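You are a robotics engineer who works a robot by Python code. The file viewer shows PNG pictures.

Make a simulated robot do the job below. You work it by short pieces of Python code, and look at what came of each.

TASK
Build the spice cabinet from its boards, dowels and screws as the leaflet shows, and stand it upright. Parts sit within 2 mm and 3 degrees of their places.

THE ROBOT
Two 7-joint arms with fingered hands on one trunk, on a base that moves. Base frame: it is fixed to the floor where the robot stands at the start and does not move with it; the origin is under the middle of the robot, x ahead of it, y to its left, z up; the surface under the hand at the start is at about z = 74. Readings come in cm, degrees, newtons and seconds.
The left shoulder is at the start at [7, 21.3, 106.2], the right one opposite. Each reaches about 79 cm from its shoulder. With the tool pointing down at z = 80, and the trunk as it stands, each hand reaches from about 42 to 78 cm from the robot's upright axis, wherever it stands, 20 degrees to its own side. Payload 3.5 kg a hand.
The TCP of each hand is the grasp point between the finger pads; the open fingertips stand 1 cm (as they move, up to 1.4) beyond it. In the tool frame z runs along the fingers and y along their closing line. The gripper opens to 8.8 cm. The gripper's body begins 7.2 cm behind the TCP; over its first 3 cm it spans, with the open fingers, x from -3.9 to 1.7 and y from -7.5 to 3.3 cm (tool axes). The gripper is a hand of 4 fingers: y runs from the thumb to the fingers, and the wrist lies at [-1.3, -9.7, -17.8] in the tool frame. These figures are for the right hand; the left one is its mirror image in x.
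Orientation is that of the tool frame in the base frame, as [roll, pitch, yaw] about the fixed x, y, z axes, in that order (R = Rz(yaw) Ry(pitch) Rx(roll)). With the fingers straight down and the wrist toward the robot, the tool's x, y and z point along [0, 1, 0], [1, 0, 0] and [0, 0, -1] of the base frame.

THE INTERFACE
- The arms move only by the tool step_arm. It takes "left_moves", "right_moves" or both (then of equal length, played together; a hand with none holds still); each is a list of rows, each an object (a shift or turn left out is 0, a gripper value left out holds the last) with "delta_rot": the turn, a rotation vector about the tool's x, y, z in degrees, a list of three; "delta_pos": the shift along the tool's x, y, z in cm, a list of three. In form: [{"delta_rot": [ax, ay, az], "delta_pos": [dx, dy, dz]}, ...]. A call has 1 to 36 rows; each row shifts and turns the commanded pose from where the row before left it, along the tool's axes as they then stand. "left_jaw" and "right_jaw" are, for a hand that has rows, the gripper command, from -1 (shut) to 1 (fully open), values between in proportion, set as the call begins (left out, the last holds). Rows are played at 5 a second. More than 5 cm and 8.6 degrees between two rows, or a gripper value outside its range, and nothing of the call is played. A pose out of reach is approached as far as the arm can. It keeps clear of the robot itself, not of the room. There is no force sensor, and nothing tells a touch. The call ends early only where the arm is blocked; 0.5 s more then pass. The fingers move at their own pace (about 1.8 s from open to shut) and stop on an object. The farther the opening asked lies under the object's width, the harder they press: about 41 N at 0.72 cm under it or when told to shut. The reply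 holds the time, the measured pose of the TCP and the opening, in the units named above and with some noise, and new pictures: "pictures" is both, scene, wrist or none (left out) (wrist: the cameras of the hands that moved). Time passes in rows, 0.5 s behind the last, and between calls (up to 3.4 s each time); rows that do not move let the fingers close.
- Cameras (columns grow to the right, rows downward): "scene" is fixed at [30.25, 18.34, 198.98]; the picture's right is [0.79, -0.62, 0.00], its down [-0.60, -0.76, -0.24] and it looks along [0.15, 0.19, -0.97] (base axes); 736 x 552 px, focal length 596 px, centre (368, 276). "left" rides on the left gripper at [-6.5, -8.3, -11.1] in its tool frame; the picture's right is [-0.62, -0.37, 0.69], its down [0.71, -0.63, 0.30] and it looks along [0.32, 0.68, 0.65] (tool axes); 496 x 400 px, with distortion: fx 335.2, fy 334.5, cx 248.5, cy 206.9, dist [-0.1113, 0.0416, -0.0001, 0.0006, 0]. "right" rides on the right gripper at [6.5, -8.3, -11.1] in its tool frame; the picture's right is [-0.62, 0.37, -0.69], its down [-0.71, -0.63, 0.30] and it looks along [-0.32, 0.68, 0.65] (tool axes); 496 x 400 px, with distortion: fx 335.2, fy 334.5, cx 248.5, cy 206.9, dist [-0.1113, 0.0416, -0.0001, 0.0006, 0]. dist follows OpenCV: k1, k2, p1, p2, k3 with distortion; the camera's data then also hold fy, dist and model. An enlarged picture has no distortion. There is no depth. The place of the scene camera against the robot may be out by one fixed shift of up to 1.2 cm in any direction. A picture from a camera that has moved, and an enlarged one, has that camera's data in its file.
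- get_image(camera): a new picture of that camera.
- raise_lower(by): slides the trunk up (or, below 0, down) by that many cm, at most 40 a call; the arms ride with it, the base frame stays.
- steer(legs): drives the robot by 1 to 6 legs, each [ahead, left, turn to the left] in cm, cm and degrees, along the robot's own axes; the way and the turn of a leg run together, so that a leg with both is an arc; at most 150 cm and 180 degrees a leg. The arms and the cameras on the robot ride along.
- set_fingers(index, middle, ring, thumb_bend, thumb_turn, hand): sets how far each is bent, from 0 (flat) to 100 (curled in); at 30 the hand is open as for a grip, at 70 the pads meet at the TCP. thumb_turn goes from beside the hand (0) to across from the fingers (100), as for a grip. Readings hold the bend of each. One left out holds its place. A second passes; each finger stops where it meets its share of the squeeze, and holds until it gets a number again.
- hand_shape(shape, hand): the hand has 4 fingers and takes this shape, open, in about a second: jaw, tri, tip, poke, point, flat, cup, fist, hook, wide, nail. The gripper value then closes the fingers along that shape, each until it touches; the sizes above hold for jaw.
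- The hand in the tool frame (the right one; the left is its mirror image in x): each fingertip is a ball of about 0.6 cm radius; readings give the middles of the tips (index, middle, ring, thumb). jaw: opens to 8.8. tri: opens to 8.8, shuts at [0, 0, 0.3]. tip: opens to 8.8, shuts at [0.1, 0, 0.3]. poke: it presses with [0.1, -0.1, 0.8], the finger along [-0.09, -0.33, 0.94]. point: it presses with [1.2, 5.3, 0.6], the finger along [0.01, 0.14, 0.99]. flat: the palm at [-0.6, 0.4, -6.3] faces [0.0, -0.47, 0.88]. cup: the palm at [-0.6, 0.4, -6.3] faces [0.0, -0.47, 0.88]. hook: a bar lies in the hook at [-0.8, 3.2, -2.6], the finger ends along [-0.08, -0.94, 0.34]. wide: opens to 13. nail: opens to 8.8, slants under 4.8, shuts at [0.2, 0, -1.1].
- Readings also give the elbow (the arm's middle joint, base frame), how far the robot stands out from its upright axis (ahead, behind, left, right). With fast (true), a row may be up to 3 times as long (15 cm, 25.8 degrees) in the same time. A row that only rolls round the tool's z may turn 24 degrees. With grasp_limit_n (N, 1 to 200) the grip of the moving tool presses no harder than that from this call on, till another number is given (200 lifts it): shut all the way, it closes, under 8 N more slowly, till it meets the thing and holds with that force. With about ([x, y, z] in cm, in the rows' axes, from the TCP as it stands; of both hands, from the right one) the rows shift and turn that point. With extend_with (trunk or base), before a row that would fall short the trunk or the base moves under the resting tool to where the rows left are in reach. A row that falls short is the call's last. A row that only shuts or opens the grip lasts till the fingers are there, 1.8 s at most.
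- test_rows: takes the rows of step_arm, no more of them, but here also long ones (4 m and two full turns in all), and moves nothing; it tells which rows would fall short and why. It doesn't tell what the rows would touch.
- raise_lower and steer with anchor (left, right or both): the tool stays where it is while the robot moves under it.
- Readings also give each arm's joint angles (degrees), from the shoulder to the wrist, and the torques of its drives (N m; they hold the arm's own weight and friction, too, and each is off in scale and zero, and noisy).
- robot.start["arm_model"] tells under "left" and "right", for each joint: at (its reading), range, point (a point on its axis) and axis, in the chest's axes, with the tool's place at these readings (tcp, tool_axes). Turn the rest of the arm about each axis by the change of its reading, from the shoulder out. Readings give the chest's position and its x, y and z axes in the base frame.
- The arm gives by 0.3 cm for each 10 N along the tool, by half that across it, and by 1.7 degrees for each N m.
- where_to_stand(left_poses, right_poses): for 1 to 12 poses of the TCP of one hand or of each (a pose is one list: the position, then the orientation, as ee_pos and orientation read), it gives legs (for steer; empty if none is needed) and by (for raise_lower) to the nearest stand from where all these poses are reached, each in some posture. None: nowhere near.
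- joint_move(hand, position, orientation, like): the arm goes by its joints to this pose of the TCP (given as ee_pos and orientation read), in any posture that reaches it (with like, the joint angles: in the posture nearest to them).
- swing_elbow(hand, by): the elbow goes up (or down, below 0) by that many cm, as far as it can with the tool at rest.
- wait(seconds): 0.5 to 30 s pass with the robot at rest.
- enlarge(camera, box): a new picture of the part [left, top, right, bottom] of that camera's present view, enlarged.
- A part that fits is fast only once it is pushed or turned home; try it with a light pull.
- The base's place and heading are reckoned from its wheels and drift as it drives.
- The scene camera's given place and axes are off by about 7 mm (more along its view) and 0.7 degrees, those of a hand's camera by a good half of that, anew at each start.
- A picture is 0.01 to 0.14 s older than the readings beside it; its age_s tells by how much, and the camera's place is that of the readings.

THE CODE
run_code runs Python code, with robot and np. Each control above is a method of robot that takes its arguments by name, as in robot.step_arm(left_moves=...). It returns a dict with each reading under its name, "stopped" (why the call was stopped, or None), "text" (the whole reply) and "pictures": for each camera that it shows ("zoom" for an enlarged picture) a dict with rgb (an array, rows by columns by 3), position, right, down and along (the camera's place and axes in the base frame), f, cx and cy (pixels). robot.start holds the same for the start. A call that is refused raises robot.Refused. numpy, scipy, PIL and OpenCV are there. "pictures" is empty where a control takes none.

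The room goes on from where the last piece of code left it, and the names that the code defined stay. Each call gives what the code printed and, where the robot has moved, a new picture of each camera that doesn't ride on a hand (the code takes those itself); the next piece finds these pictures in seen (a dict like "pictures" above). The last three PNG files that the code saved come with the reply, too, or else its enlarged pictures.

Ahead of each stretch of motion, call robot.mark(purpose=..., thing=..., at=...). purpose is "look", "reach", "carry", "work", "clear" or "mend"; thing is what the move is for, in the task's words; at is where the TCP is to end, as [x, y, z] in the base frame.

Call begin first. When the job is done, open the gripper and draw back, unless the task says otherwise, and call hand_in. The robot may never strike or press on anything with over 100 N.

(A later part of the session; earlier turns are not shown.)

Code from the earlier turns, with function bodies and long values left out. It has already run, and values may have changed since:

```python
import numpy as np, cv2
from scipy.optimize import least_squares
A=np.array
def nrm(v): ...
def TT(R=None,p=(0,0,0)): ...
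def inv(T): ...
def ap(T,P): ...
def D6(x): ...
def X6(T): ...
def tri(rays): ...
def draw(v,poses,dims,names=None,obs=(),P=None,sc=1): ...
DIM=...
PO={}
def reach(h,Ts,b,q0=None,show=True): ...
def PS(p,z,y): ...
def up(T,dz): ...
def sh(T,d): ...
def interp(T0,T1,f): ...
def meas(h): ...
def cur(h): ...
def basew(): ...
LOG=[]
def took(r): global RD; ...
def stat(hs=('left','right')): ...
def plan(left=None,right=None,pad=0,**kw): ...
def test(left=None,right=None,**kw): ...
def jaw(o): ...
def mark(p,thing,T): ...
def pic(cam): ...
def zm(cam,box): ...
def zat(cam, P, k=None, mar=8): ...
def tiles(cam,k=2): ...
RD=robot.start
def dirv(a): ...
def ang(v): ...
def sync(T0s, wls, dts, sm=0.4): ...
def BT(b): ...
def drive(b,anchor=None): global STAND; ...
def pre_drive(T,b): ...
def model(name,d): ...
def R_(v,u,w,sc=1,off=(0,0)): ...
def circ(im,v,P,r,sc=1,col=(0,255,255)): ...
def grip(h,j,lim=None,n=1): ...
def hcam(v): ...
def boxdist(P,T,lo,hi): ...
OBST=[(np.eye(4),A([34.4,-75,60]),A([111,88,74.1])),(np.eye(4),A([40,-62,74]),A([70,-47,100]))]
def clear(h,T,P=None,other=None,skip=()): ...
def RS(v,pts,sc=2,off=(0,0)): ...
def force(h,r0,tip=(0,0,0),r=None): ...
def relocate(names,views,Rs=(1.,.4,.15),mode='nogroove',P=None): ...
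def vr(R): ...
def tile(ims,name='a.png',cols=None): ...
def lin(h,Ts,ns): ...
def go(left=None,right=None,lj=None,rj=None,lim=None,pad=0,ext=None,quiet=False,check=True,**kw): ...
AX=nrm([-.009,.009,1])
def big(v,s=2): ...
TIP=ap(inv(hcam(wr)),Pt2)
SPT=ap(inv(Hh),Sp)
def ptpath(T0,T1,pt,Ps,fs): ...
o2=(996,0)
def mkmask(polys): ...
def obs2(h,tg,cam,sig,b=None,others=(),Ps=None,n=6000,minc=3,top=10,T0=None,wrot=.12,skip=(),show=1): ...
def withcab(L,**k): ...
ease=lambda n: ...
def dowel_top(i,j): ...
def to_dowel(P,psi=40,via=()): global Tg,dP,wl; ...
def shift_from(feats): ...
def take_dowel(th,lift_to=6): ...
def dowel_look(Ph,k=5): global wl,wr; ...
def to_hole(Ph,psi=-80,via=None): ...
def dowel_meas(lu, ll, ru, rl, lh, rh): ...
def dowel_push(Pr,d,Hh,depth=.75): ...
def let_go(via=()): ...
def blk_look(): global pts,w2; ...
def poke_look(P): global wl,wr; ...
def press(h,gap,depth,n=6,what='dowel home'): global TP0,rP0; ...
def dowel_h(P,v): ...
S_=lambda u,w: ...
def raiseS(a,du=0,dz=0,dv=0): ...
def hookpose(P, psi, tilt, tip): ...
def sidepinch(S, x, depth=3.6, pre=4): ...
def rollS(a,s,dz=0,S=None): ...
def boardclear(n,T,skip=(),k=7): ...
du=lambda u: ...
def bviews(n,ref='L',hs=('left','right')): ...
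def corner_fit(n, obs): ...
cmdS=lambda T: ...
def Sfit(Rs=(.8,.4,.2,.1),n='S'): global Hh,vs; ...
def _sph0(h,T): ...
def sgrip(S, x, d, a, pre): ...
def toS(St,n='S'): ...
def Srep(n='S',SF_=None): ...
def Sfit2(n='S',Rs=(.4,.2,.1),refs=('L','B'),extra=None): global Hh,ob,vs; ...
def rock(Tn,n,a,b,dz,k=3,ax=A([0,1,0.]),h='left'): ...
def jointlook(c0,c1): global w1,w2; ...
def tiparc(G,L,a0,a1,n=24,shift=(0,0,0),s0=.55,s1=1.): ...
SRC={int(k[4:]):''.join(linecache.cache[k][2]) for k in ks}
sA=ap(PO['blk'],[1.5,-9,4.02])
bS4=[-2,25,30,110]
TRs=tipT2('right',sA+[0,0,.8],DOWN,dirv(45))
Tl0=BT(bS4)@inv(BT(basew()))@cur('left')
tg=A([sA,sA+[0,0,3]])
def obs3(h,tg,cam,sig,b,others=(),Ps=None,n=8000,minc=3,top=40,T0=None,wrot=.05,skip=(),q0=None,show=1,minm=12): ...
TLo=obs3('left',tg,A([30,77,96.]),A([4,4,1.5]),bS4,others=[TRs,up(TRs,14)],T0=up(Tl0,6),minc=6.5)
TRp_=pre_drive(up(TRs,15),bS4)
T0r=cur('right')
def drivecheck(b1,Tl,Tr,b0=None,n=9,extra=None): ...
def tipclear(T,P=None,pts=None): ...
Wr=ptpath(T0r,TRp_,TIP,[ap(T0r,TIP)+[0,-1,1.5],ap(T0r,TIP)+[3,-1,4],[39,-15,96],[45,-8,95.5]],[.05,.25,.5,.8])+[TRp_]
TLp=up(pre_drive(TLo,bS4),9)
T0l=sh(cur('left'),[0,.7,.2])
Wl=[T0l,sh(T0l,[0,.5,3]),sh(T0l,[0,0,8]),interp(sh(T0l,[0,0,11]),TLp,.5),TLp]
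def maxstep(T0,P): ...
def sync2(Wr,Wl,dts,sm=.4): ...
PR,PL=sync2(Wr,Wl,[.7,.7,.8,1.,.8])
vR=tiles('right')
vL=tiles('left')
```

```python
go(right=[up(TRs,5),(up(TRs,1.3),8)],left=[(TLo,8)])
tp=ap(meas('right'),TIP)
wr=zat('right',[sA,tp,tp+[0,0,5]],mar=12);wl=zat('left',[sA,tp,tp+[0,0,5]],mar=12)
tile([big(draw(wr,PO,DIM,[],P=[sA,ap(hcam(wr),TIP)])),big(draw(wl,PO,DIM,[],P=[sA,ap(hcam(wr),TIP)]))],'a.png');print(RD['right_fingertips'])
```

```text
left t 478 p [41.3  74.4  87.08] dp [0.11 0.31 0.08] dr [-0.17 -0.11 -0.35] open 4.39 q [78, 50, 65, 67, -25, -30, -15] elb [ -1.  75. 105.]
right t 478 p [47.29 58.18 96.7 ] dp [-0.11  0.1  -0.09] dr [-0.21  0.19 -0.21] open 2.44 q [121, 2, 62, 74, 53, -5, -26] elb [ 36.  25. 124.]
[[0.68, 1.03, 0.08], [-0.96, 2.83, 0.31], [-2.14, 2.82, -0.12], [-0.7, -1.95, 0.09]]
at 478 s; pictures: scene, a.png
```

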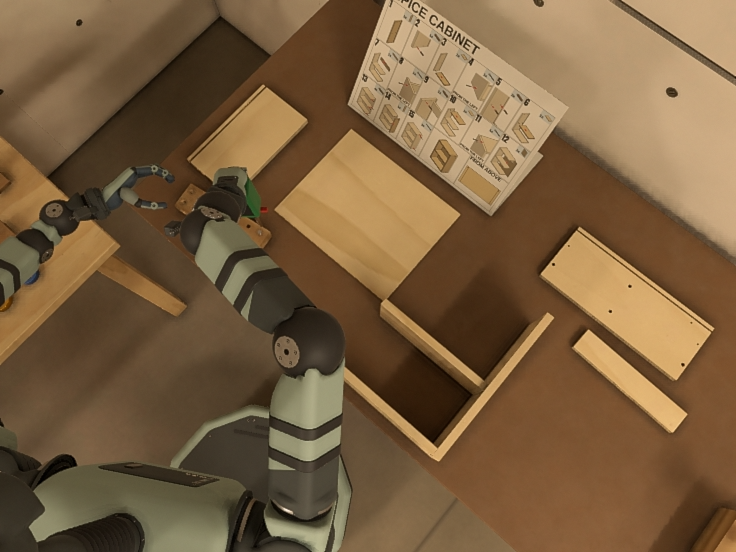

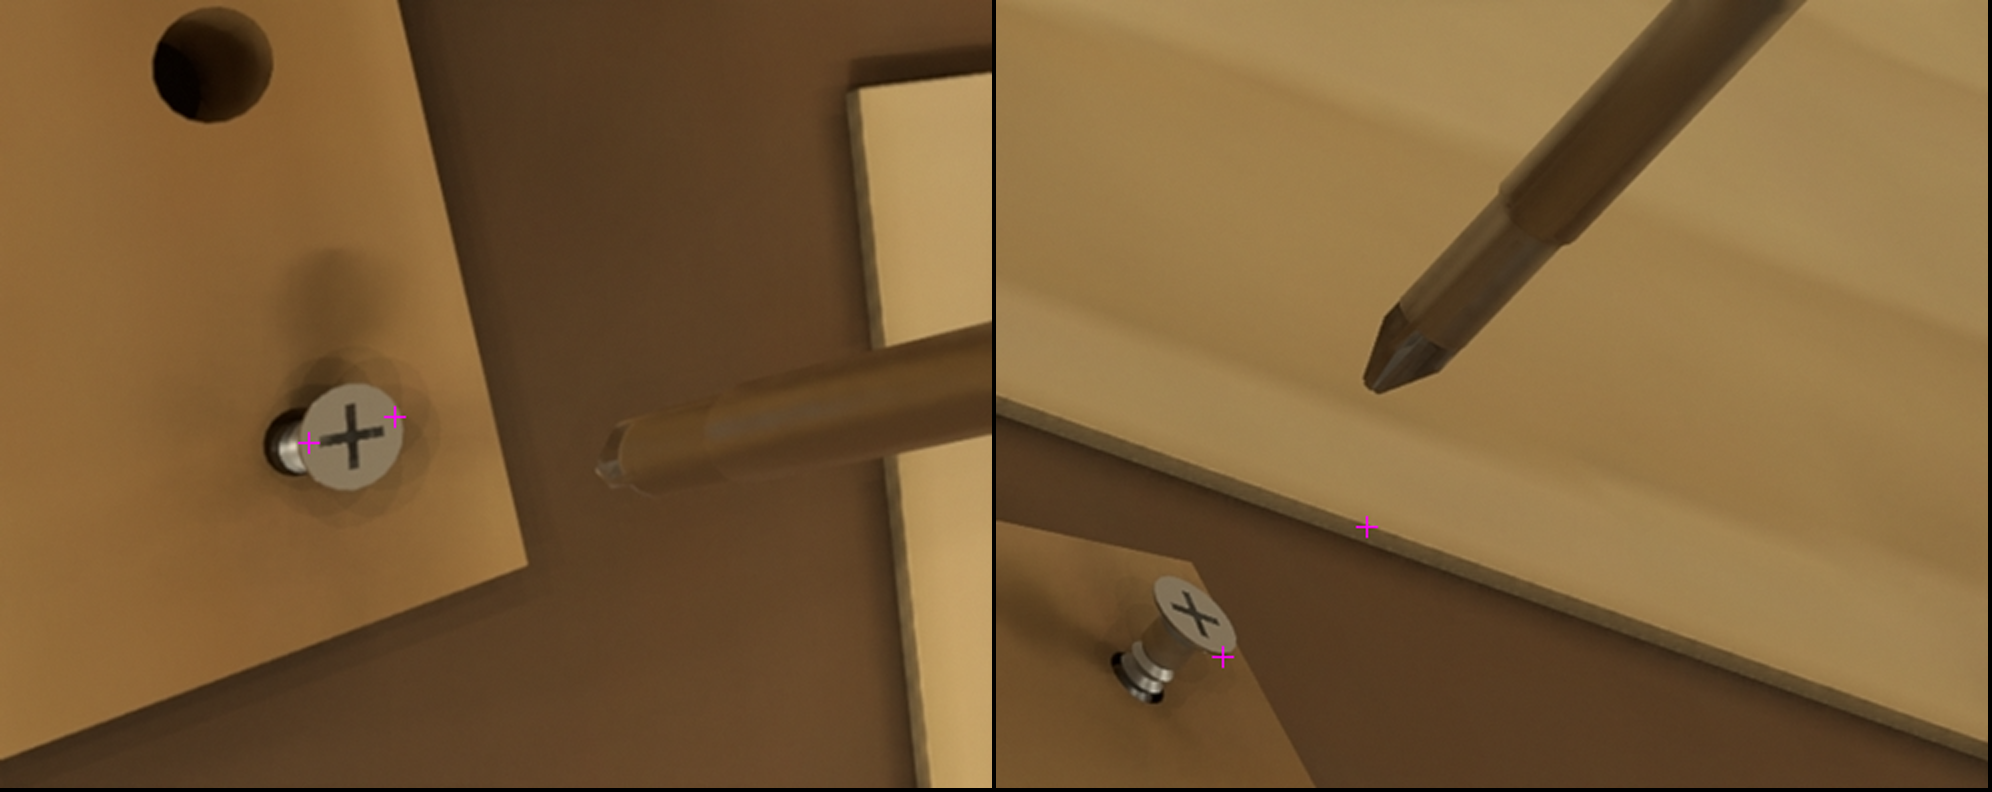

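```python
def drvmeas(tr,tl,sr,sl,hr=None,hl=None):
    global TIP,AX,SPT
    RR=lambda p:R_(wr,*p,2);RL=lambda p:R_(wl,*p,2,o2)
    Pt,e=tri([RR(tr),RL(tl)])
    def mp(R,s):
        a=nrm(np.cross(R(s[0])[1],R(s[1])[1]));b=nrm(np.cross(R(s[2])[1],R(s[3])[1]));return nrm(a+b)
    d=nrm(np.cross(mp(RR,sr),mp(RL,sl)));H=hcam(wr);d*=np.sign(d@H[:3,2])
    TIP=ap(inv(H),Pt);AX=H[:3,:3].T@d;SPT=TIP+AX*3.15
    print('tip',Pt.round(2),np.round(e,3),'dir',d.round(3),'TIP',TIP.round(2),'AX',AX.round(3))
    if hr is None: return Pt,d
    Ps,e=tri([RR(hr),RL(hl)]);print('head',Ps.round(2),np.round(e,3),(Ps-Pt).round(2));return Pt,d,Ps
Pt,d,Ps=drvmeas((603,470),(1372,387),[(740,385),(990,321),(740,481),(990,432)],[(1510,178),(1672,2),(1585,230),(1803,2)],(351,436),(1195,614))
tile([big(zm('right',[100,130,420,390])),big(zat('left',[Pt+[0,0,4],Pt+[0,0,22]]))])
```

```text
tip [49.32 57.   80.37] [0.078 0.078] dir [ 0.014 -0.008 -1.   ] TIP [-2.39  0.84 16.38] AX [-0.028  0.014  1.   ]
head [48.46 57.6  77.93] [0.065 0.065] [-0.86  0.6  -2.44]
at 478 s; pictures: a.png
```

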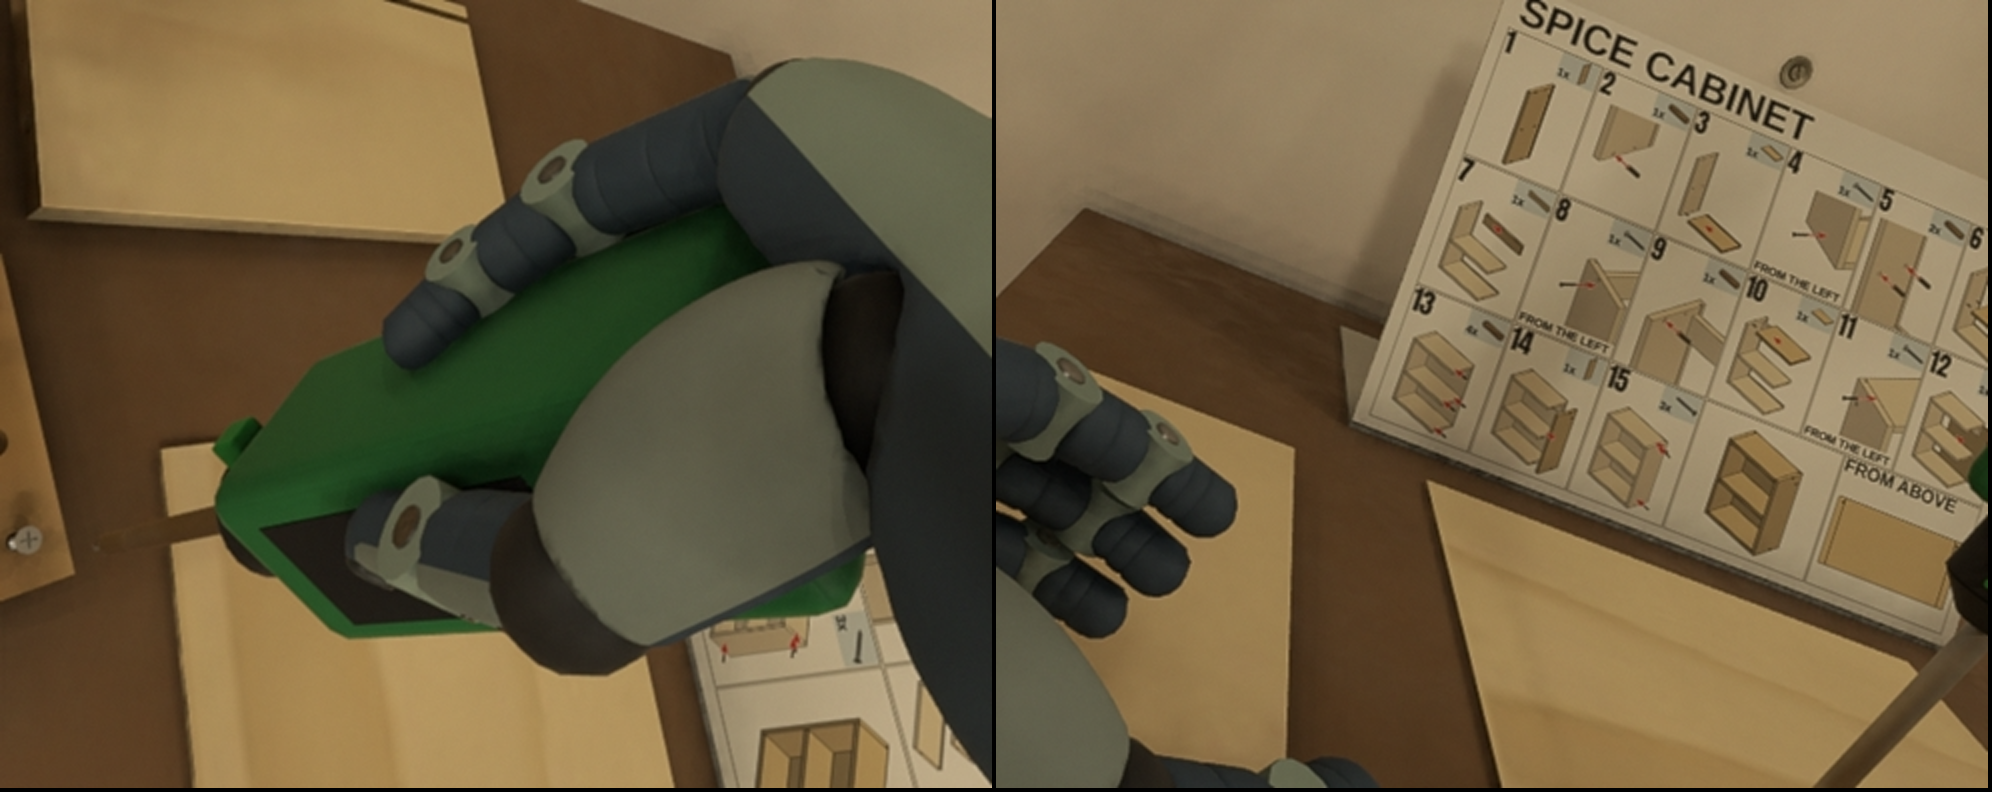

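```python
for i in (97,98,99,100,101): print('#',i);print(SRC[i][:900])
H=hcam(wr)
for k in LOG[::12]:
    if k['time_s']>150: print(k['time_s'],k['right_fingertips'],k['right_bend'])
ws=zat('scene',ap(H,[[-2,0,-6],[-2,0,8]]),k=6);tile([big(ws)])
```

```text
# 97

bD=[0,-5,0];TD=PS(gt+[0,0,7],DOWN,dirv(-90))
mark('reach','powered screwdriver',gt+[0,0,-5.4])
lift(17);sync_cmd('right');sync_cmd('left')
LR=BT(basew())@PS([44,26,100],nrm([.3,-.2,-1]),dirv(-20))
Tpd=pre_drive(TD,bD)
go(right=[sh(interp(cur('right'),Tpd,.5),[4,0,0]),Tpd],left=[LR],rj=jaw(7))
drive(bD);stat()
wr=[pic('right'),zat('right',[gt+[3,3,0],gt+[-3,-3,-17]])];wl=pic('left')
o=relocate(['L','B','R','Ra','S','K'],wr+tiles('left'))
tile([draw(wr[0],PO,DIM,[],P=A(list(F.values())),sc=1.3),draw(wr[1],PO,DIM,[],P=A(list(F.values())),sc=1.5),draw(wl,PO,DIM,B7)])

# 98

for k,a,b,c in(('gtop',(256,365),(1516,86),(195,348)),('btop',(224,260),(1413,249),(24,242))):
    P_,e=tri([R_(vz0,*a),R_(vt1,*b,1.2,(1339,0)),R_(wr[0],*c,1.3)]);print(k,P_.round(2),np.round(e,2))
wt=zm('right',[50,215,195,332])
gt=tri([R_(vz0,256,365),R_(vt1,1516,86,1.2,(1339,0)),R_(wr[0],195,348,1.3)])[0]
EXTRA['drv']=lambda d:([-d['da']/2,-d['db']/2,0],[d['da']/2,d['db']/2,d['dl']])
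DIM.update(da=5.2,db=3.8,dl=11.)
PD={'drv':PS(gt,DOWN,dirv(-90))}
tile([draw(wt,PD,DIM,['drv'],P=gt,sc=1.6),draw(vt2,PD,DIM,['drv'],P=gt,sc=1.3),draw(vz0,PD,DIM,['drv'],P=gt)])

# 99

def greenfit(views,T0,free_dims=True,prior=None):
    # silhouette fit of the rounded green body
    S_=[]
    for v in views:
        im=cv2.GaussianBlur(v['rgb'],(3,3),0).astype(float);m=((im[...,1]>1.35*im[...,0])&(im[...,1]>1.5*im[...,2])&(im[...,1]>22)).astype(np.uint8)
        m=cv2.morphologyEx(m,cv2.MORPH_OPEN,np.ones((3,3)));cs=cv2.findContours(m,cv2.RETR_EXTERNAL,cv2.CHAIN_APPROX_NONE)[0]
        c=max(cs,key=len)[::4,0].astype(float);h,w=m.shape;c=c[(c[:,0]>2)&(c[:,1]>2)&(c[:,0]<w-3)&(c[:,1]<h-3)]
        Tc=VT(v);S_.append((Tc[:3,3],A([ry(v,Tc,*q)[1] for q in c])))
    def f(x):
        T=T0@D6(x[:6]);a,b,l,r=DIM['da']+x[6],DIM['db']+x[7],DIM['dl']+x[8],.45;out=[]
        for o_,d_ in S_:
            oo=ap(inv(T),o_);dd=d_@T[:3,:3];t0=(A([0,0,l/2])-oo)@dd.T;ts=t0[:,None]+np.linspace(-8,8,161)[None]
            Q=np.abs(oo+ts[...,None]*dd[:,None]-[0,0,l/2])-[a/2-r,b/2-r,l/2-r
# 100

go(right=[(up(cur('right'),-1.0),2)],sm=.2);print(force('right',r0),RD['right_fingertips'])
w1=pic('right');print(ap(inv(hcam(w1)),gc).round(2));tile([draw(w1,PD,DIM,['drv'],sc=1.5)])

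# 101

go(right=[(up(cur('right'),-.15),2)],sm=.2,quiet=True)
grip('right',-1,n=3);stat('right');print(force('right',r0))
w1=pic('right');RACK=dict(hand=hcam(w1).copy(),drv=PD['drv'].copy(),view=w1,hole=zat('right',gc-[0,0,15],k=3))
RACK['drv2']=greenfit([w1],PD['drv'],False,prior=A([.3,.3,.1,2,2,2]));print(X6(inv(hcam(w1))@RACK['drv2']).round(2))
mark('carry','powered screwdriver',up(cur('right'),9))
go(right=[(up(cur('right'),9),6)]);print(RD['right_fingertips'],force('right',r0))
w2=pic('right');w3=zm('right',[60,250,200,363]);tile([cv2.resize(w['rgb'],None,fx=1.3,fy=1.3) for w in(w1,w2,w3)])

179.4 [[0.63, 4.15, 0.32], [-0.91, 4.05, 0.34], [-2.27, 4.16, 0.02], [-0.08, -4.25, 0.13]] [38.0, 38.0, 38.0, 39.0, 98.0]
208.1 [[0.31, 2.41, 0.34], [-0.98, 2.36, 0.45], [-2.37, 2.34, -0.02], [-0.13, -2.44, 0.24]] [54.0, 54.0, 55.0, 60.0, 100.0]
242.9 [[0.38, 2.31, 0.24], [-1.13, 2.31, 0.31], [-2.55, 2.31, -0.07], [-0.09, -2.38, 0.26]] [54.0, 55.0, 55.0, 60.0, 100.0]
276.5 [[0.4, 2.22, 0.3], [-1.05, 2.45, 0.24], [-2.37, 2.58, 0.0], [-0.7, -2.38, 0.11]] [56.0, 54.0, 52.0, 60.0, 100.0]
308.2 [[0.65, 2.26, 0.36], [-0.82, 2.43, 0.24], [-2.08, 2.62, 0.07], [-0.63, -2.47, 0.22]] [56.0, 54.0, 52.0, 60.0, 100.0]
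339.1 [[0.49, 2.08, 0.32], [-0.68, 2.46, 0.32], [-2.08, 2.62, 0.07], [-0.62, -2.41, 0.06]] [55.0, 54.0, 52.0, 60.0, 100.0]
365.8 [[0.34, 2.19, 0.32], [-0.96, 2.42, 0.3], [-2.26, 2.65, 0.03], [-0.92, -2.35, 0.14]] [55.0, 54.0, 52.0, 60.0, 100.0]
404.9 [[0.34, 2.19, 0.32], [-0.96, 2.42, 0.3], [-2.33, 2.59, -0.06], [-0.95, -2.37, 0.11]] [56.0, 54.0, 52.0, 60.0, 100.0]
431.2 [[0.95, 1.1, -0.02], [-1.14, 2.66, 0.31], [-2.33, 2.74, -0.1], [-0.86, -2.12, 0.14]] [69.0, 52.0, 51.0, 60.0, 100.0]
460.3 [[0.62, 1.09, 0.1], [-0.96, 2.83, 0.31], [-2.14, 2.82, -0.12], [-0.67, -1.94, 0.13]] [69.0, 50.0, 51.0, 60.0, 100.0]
at 478 s; pictures: a.png
```

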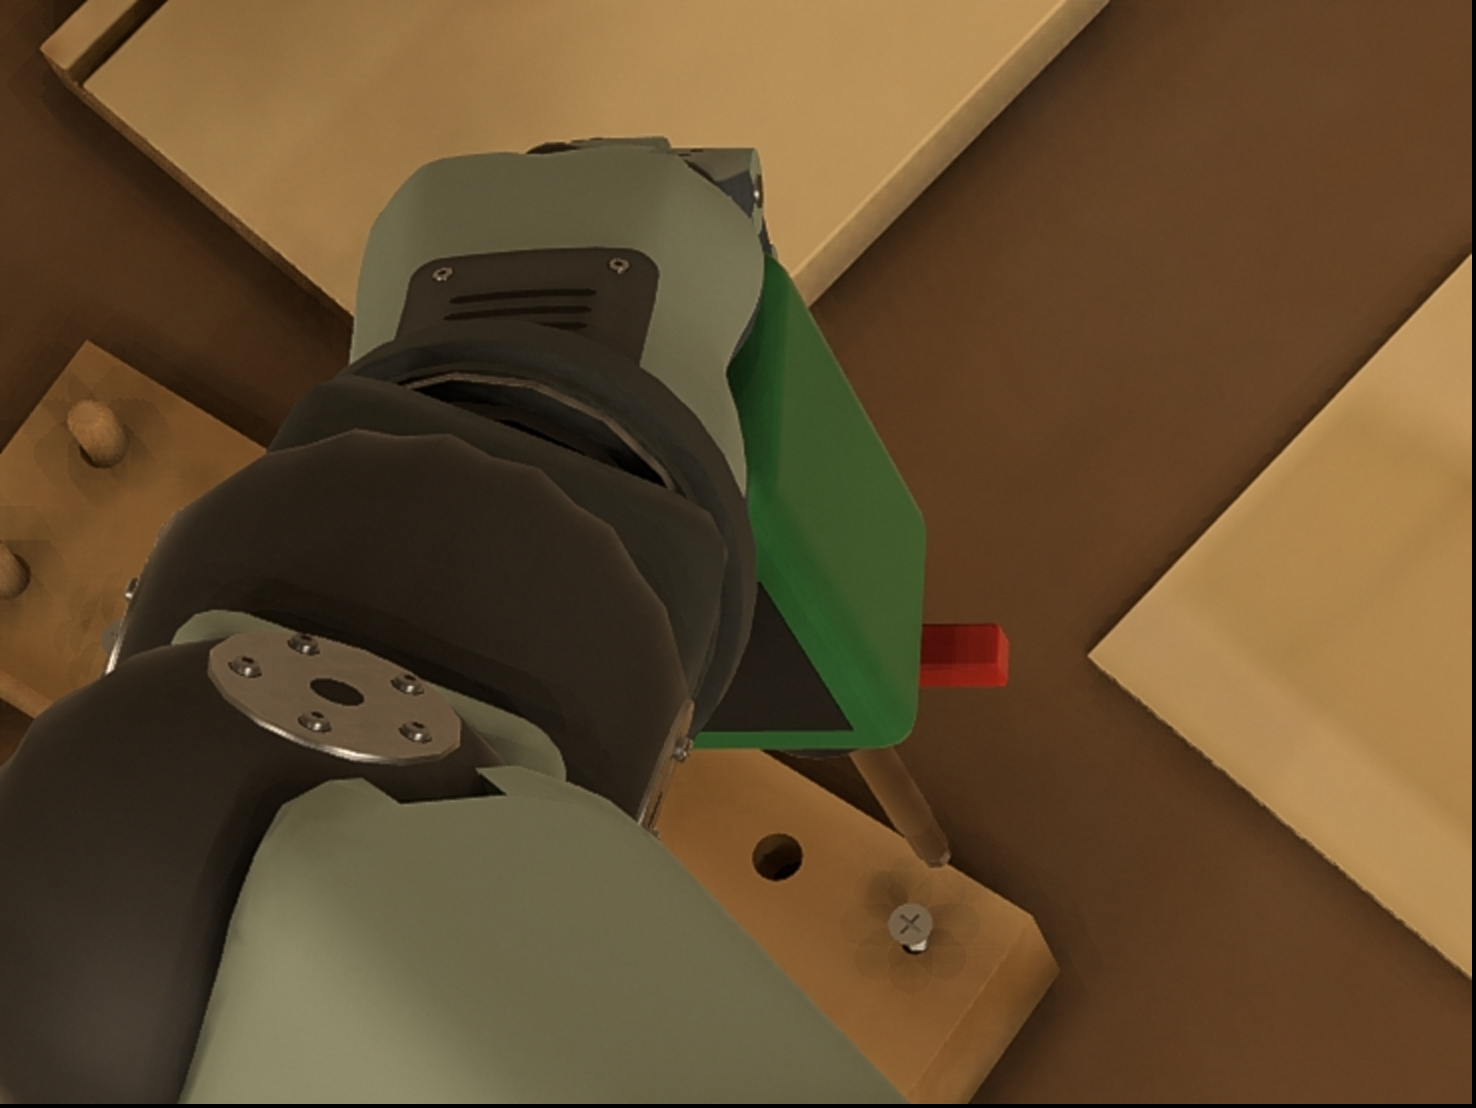

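```python
print([k['left_fingertips'] for k in LOG if k['left_shape']=='tri'][:6:2])
Db=PS(Pt-d*22.6,d,dirv(52.8))
PD={'drv':Db}
vq=[pic('right'),ws,pic('left')]
tile([big(draw(vq[0],PD,DIM,['drv'])),draw(ws,PD,DIM,['drv'])],'a.png')
print(X6(inv(hcam(wr))@Db).round(2))
GL=PS(Pt-d*13.35,dirv(52.8-90),dirv(52.8))
W=[GL@TT(None,[1.5,0,-8]),GL@TT(None,[0,0,-5]),GL]
PLh=plan(left=W,v=12)['left']
print(np.round([clear('left',T,other=cur('right')) for T in PLh],1))
test(left=A(PLh));reach('left',W,basew(),RD['left_joint angles'])
print(np.round([ap(inv(cur('right'))@T,A(RD['left_fingertips'])[0]) for T in PLh],1))
```

```text
[[[-0.65, 4.91, 0.36], [0.7, 5.02, 0.36], [2.14, -0.64, -4.42], [-0.03, -4.99, 0.08]], [[-0.71, 1.37, 0.27], [0.74, 1.35, 0.31], [2.17, -0.53, -4.66], [0.02, -1.51, 0.31]], [[-0.67, 0.0, 0.26], [0.85, -0.57, -0.05], [2.1, -0.47, -4.89], [-0.1, 1.31, -0.38]]]
[-1.76  0.53 -6.21 -0.69 -1.65 -7.9 ]
[ 7.9  8.3  9.   7.8  6.   4.3  2.8  1.2 -0.4 -1.5 -1.8 -2. ]
12 rows: every row is in reach
left fingertips at the last pose, as now bent (base frame): [[39.6, 67.5, 94.4], [39.6, 67.4, 93.0], [39.3, 67.7, 91.6], [36.9, 62.4, 93.8]]
 q [ 72.  50.  67. 105. -41.  19. -21.] err 0.0 mar 39 elb [ -1.  75. 103.] wr [23. 65. 91.]
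 q [ 76.  46.  66. 104. -39.  24. -19.] err 0.0 mar 40 elb [  2.  75. 103.] wr [25. 63. 92.]
 q [ 77.  36.  66.  98. -39.  28. -16.] err 0.0 mar 45 elb [  6.  73. 103.] wr [29. 60. 92.]
[[14.1  9.4  9. ]
 [13.3  8.7  8.5]
 [12.   7.6  7.7]
 [10.5  6.3  6.8]
 [ 9.1  5.1  5.9]
 [ 7.6  3.8  5. ]
 [ 6.   3.   4.1]
 [ 4.1  2.7  3.3]
 [ 2.   2.9  2.7]
 [-0.   3.2  2.5]
 [-1.3  3.4  2.5]
 [-1.9  3.5  2.5]]
at 478 s; pictures: scene, a.png
```

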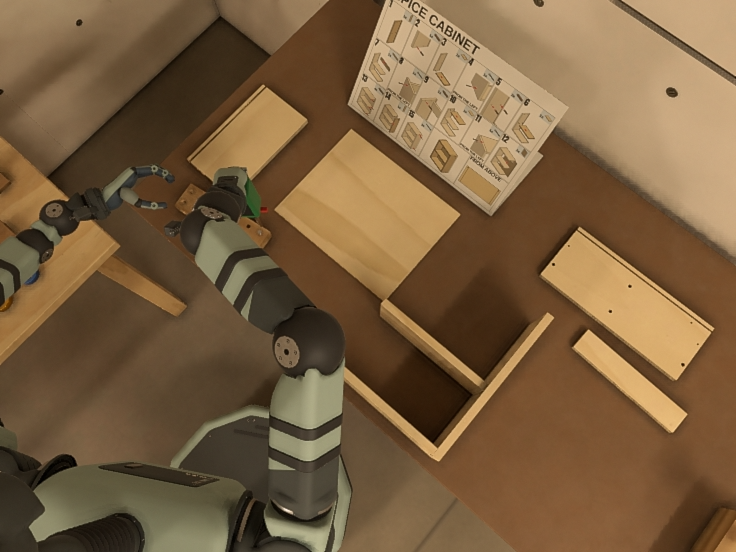

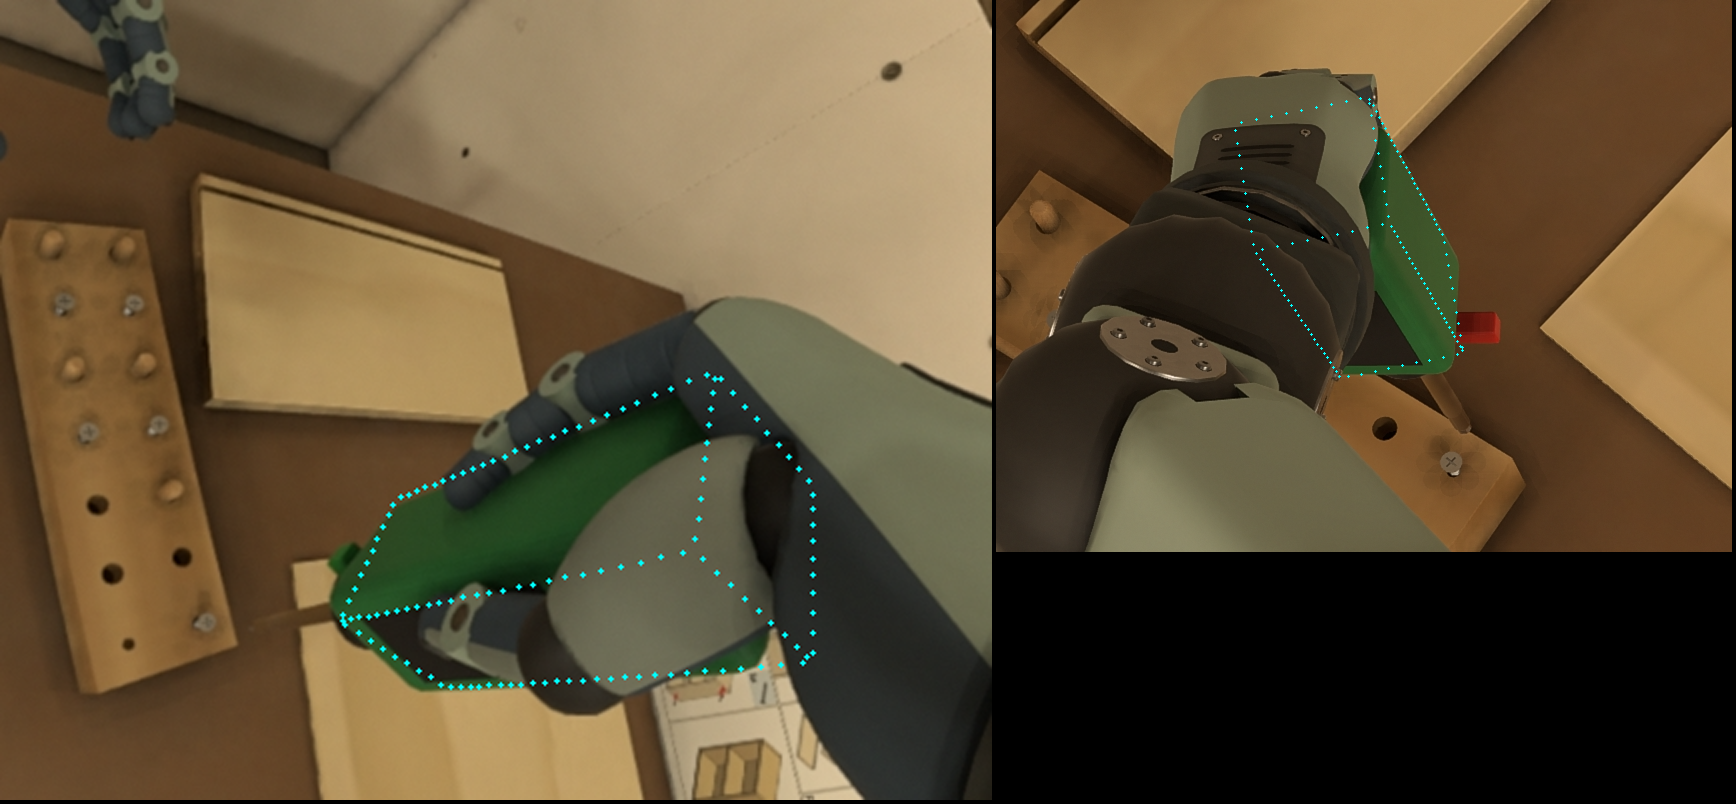

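```python
Db=PS(Pt-d*22.6,d,dirv(42.4))
def bodyfit(T0,feats):
    a,b,l,r=DIM['da'],DIM['db'],DIM['dl'],.45
    def f(x):
        T=T0@D6([0,0,x[0],0,0,x[1]]);out=[]
        for o_,d_ in feats:
            oo=ap(inv(T),o_);dd=d_@T[:3,:3];t0=(A([0,0,l/2])-oo)@dd;ts=t0+np.linspace(-8,8,321)
            Q=np.abs(oo+ts[:,None]*dd-[0,0,l/2])-[a/2-r,b/2-r,l/2-r]
            out.append((np.linalg.norm(np.maximum(Q,0),axis=1)+np.minimum(Q.max(1),0)).min()-r)
        return out
    s=least_squares(f,[0,0]);print(s.x.round(2),np.round(s.fun,2));return T0@D6([0,0,s.x[0],0,0,s.x[1]])
F_=RS(vq[0],[(365,545),(385,515),(420,490),(375,655),(405,680),(460,689),(520,688),(700,680)])+RS(ws,[(820,330),(900,480),(922,580),(918,700),(750,747),(850,747)])
Db=bodyfit(Db,F_);PD={'drv':Db};print(X6(inv(hcam(wr))@Db).round(2))
w3=zm('right',[120,230,300,375])
tile([big(draw(w3,PD,DIM,['drv'])),draw(ws,PD,DIM,['drv'])],'a.png')
```

```text
[ 1.04 -0.33] [ 0.02  0.06  0.24  0.04 -0.    0.13  0.17  0.23 -0.01 -0.02 -0.05 -0.09
 -0.05  0.01]
[-1.79  0.54 -5.18 -0.83 -1.58  2.17]
at 478 s; pictures: a.png
```

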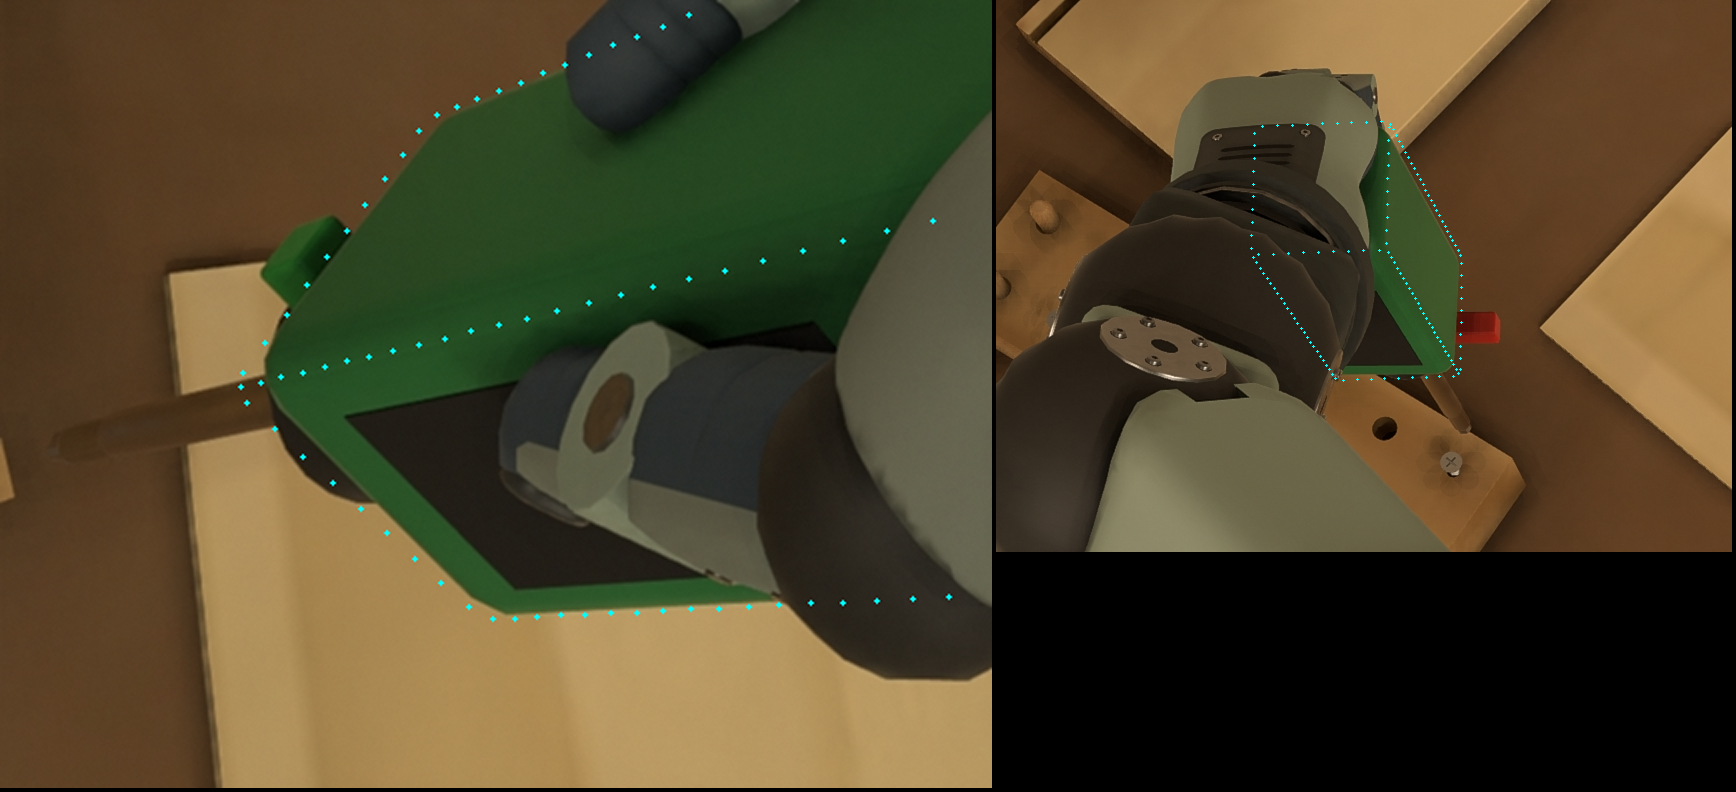

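```python
hd=ang(Db[:3,1])
GL=PS(ap(Db,[0,0,8.45]),dirv(hd-90),dirv(hd))@TT(None,[0,0,-.8])
mark('mend','powered screwdriver (steady it for a new grip)',GL)
took(robot.hand_shape(shape='tri',hand='left'))
go(left=[GL@TT(None,[1.5,0,-8]),(GL@TT(None,[0,0,-5]),10),(GL@TT(None,[0,0,-1.5]),6)],lj=jaw(6.2),v=12)
a=pic('left');b=pic('right')
ims=[big(draw(a,PD,DIM,['drv'])),big(draw(b,PD,DIM,['drv']))]
circ(ims[1],b,ap(hcam(a),RD['left_fingertips']),.6,2,(255,0,255));tile(ims)
print(ap(inv(Db)@hcam(a),RD['left_fingertips']).round(2))
```

```text
left t 482 p [47.54 59.2  93.63] dp [-0.04  0.41  0.15] dr [ 0.2   0.   -0.15] open 6.49 q [75, 43, 72, 94, -30, 9, -14] elb [  2.  74. 103.]
[[ 2.23  3.88  7.39]
 [ 2.33  3.93  8.81]
 [ 7.2  -0.4  10.14]
 [ 2.39 -3.59  8.13]]
at 482 s; pictures: scene, a.png
```

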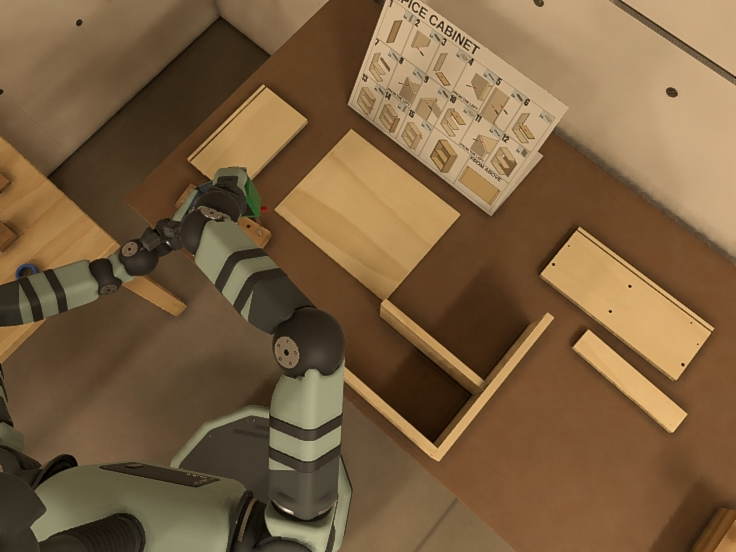

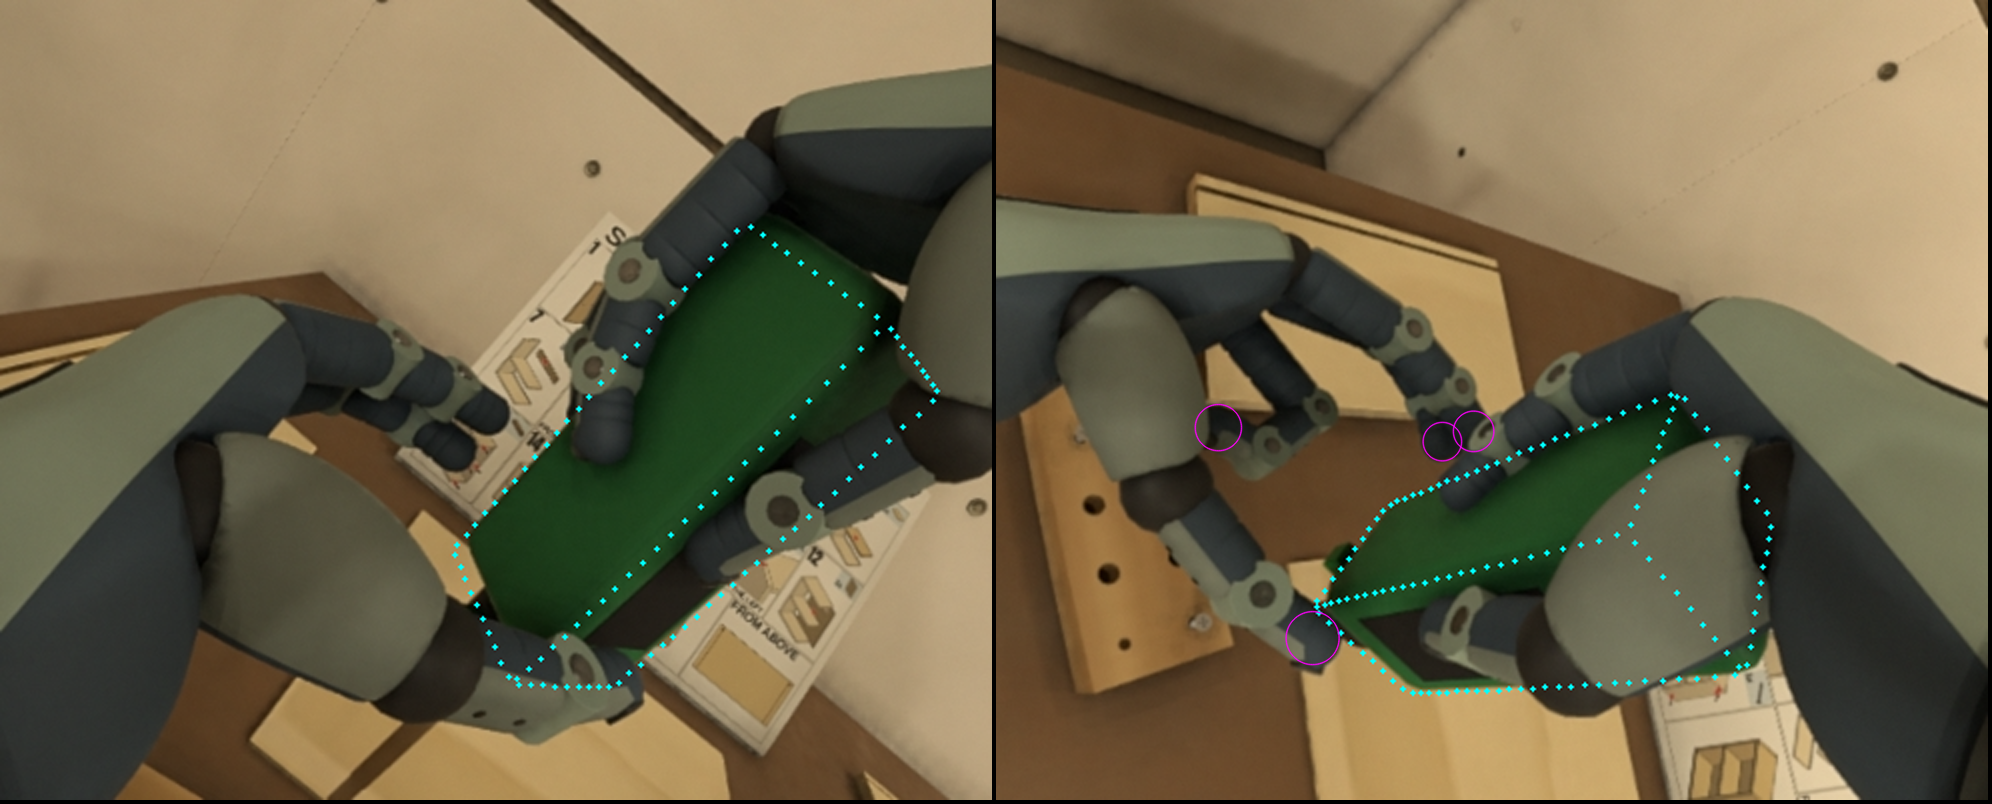

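```python
T1=cur('left')@TT(None,[0,-.1,1.7])
go(left=lin('left',[T1],[3]),quiet=True)
r0=RD;grip('left',-1,200,n=8)
print(force('left',r0),force('right',r0),RD['right_fingertips'])
a=pic('left');b=pic('right')
tile([big(draw(a,PD,DIM,['drv'])),big(draw(b,PD,DIM,['drv']))])
print(ap(inv(Db)@hcam(a),RD['left_fingertips']).round(2))
```

```text
left open 2.63 [[-0.66, 2.19, 0.34], [1.0, 2.26, 0.3], [2.08, -0.46, -5.53], [0.03, -2.48, 0.13]] [55.0, 55.0, 100.0, 57.0, 100.0]
[ 1.1 -0.  -1.4] [0.6 0.3 0.6] [[0.6, 1.04, 0.08], [-1.01, 2.92, 0.21], [-2.14, 2.82, -0.12], [-0.86, -1.9, 0.12]]
[[ 0.66  2.22  7.71]
 [ 0.72  2.3   9.37]
 [ 6.57 -0.41 10.37]
 [ 0.89 -2.44  8.4 ]]
at 486 s; pictures: scene, a.png
```

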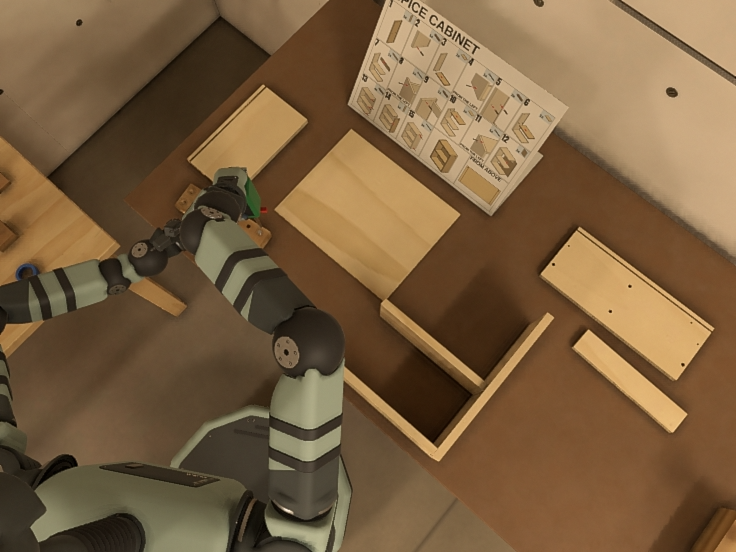

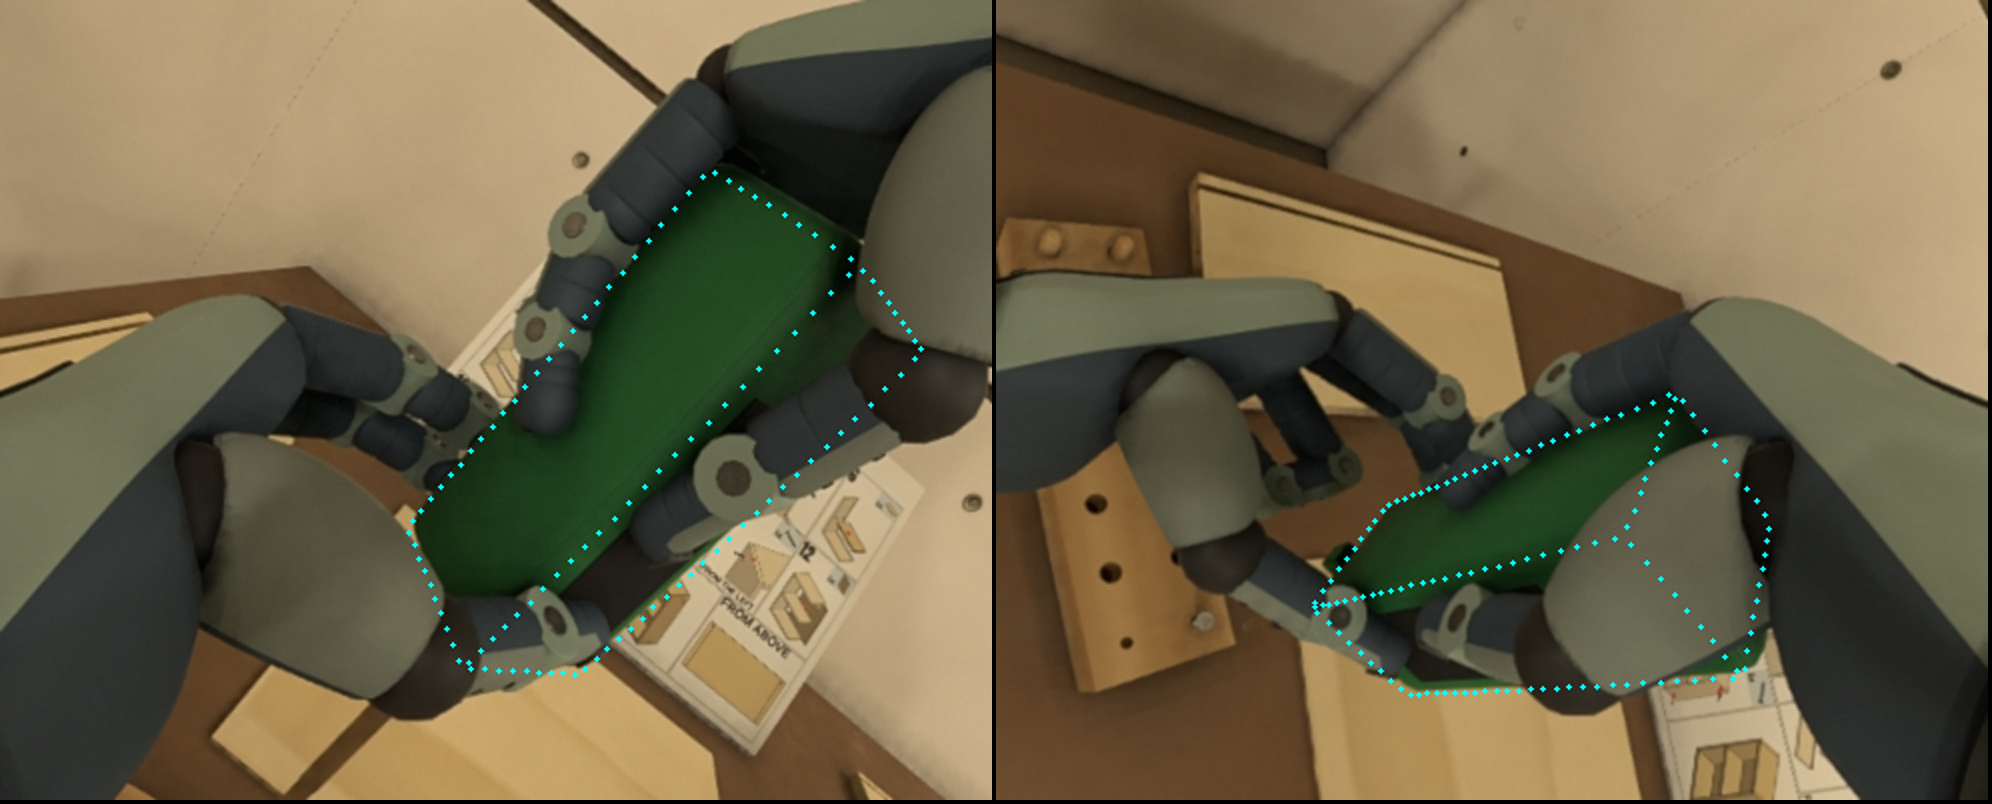

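```python
mark('mend','powered screwdriver (new grip)',Db@TT(None,[.7,0,5.1]))
grip('right',jaw(5.6),n=5)
a=pic('left');b=pic('right')
tile([big(draw(a,PD,DIM,['drv'])),big(draw(b,PD,DIM,['drv']))])
print(X6(inv(hcam(b))@Db).round(2),RD['left_fingertips'])
```

```text
right open 5.64 [[0.49, 3.38, 0.31], [-0.93, 3.36, 0.23], [-2.38, 3.51, -0.03], [0.05, -3.51, 0.3]] [45.0, 44.0, 44.0, 44.0, 99.0]
[-1.79  0.52 -5.04 -0.86 -1.38  2.23] [[-0.74, 2.21, 0.3], [1.0, 2.26, 0.3], [2.08, -0.46, -5.53], [0.2, -2.51, 0.22]]
at 488 s; pictures: scene, a.png
```

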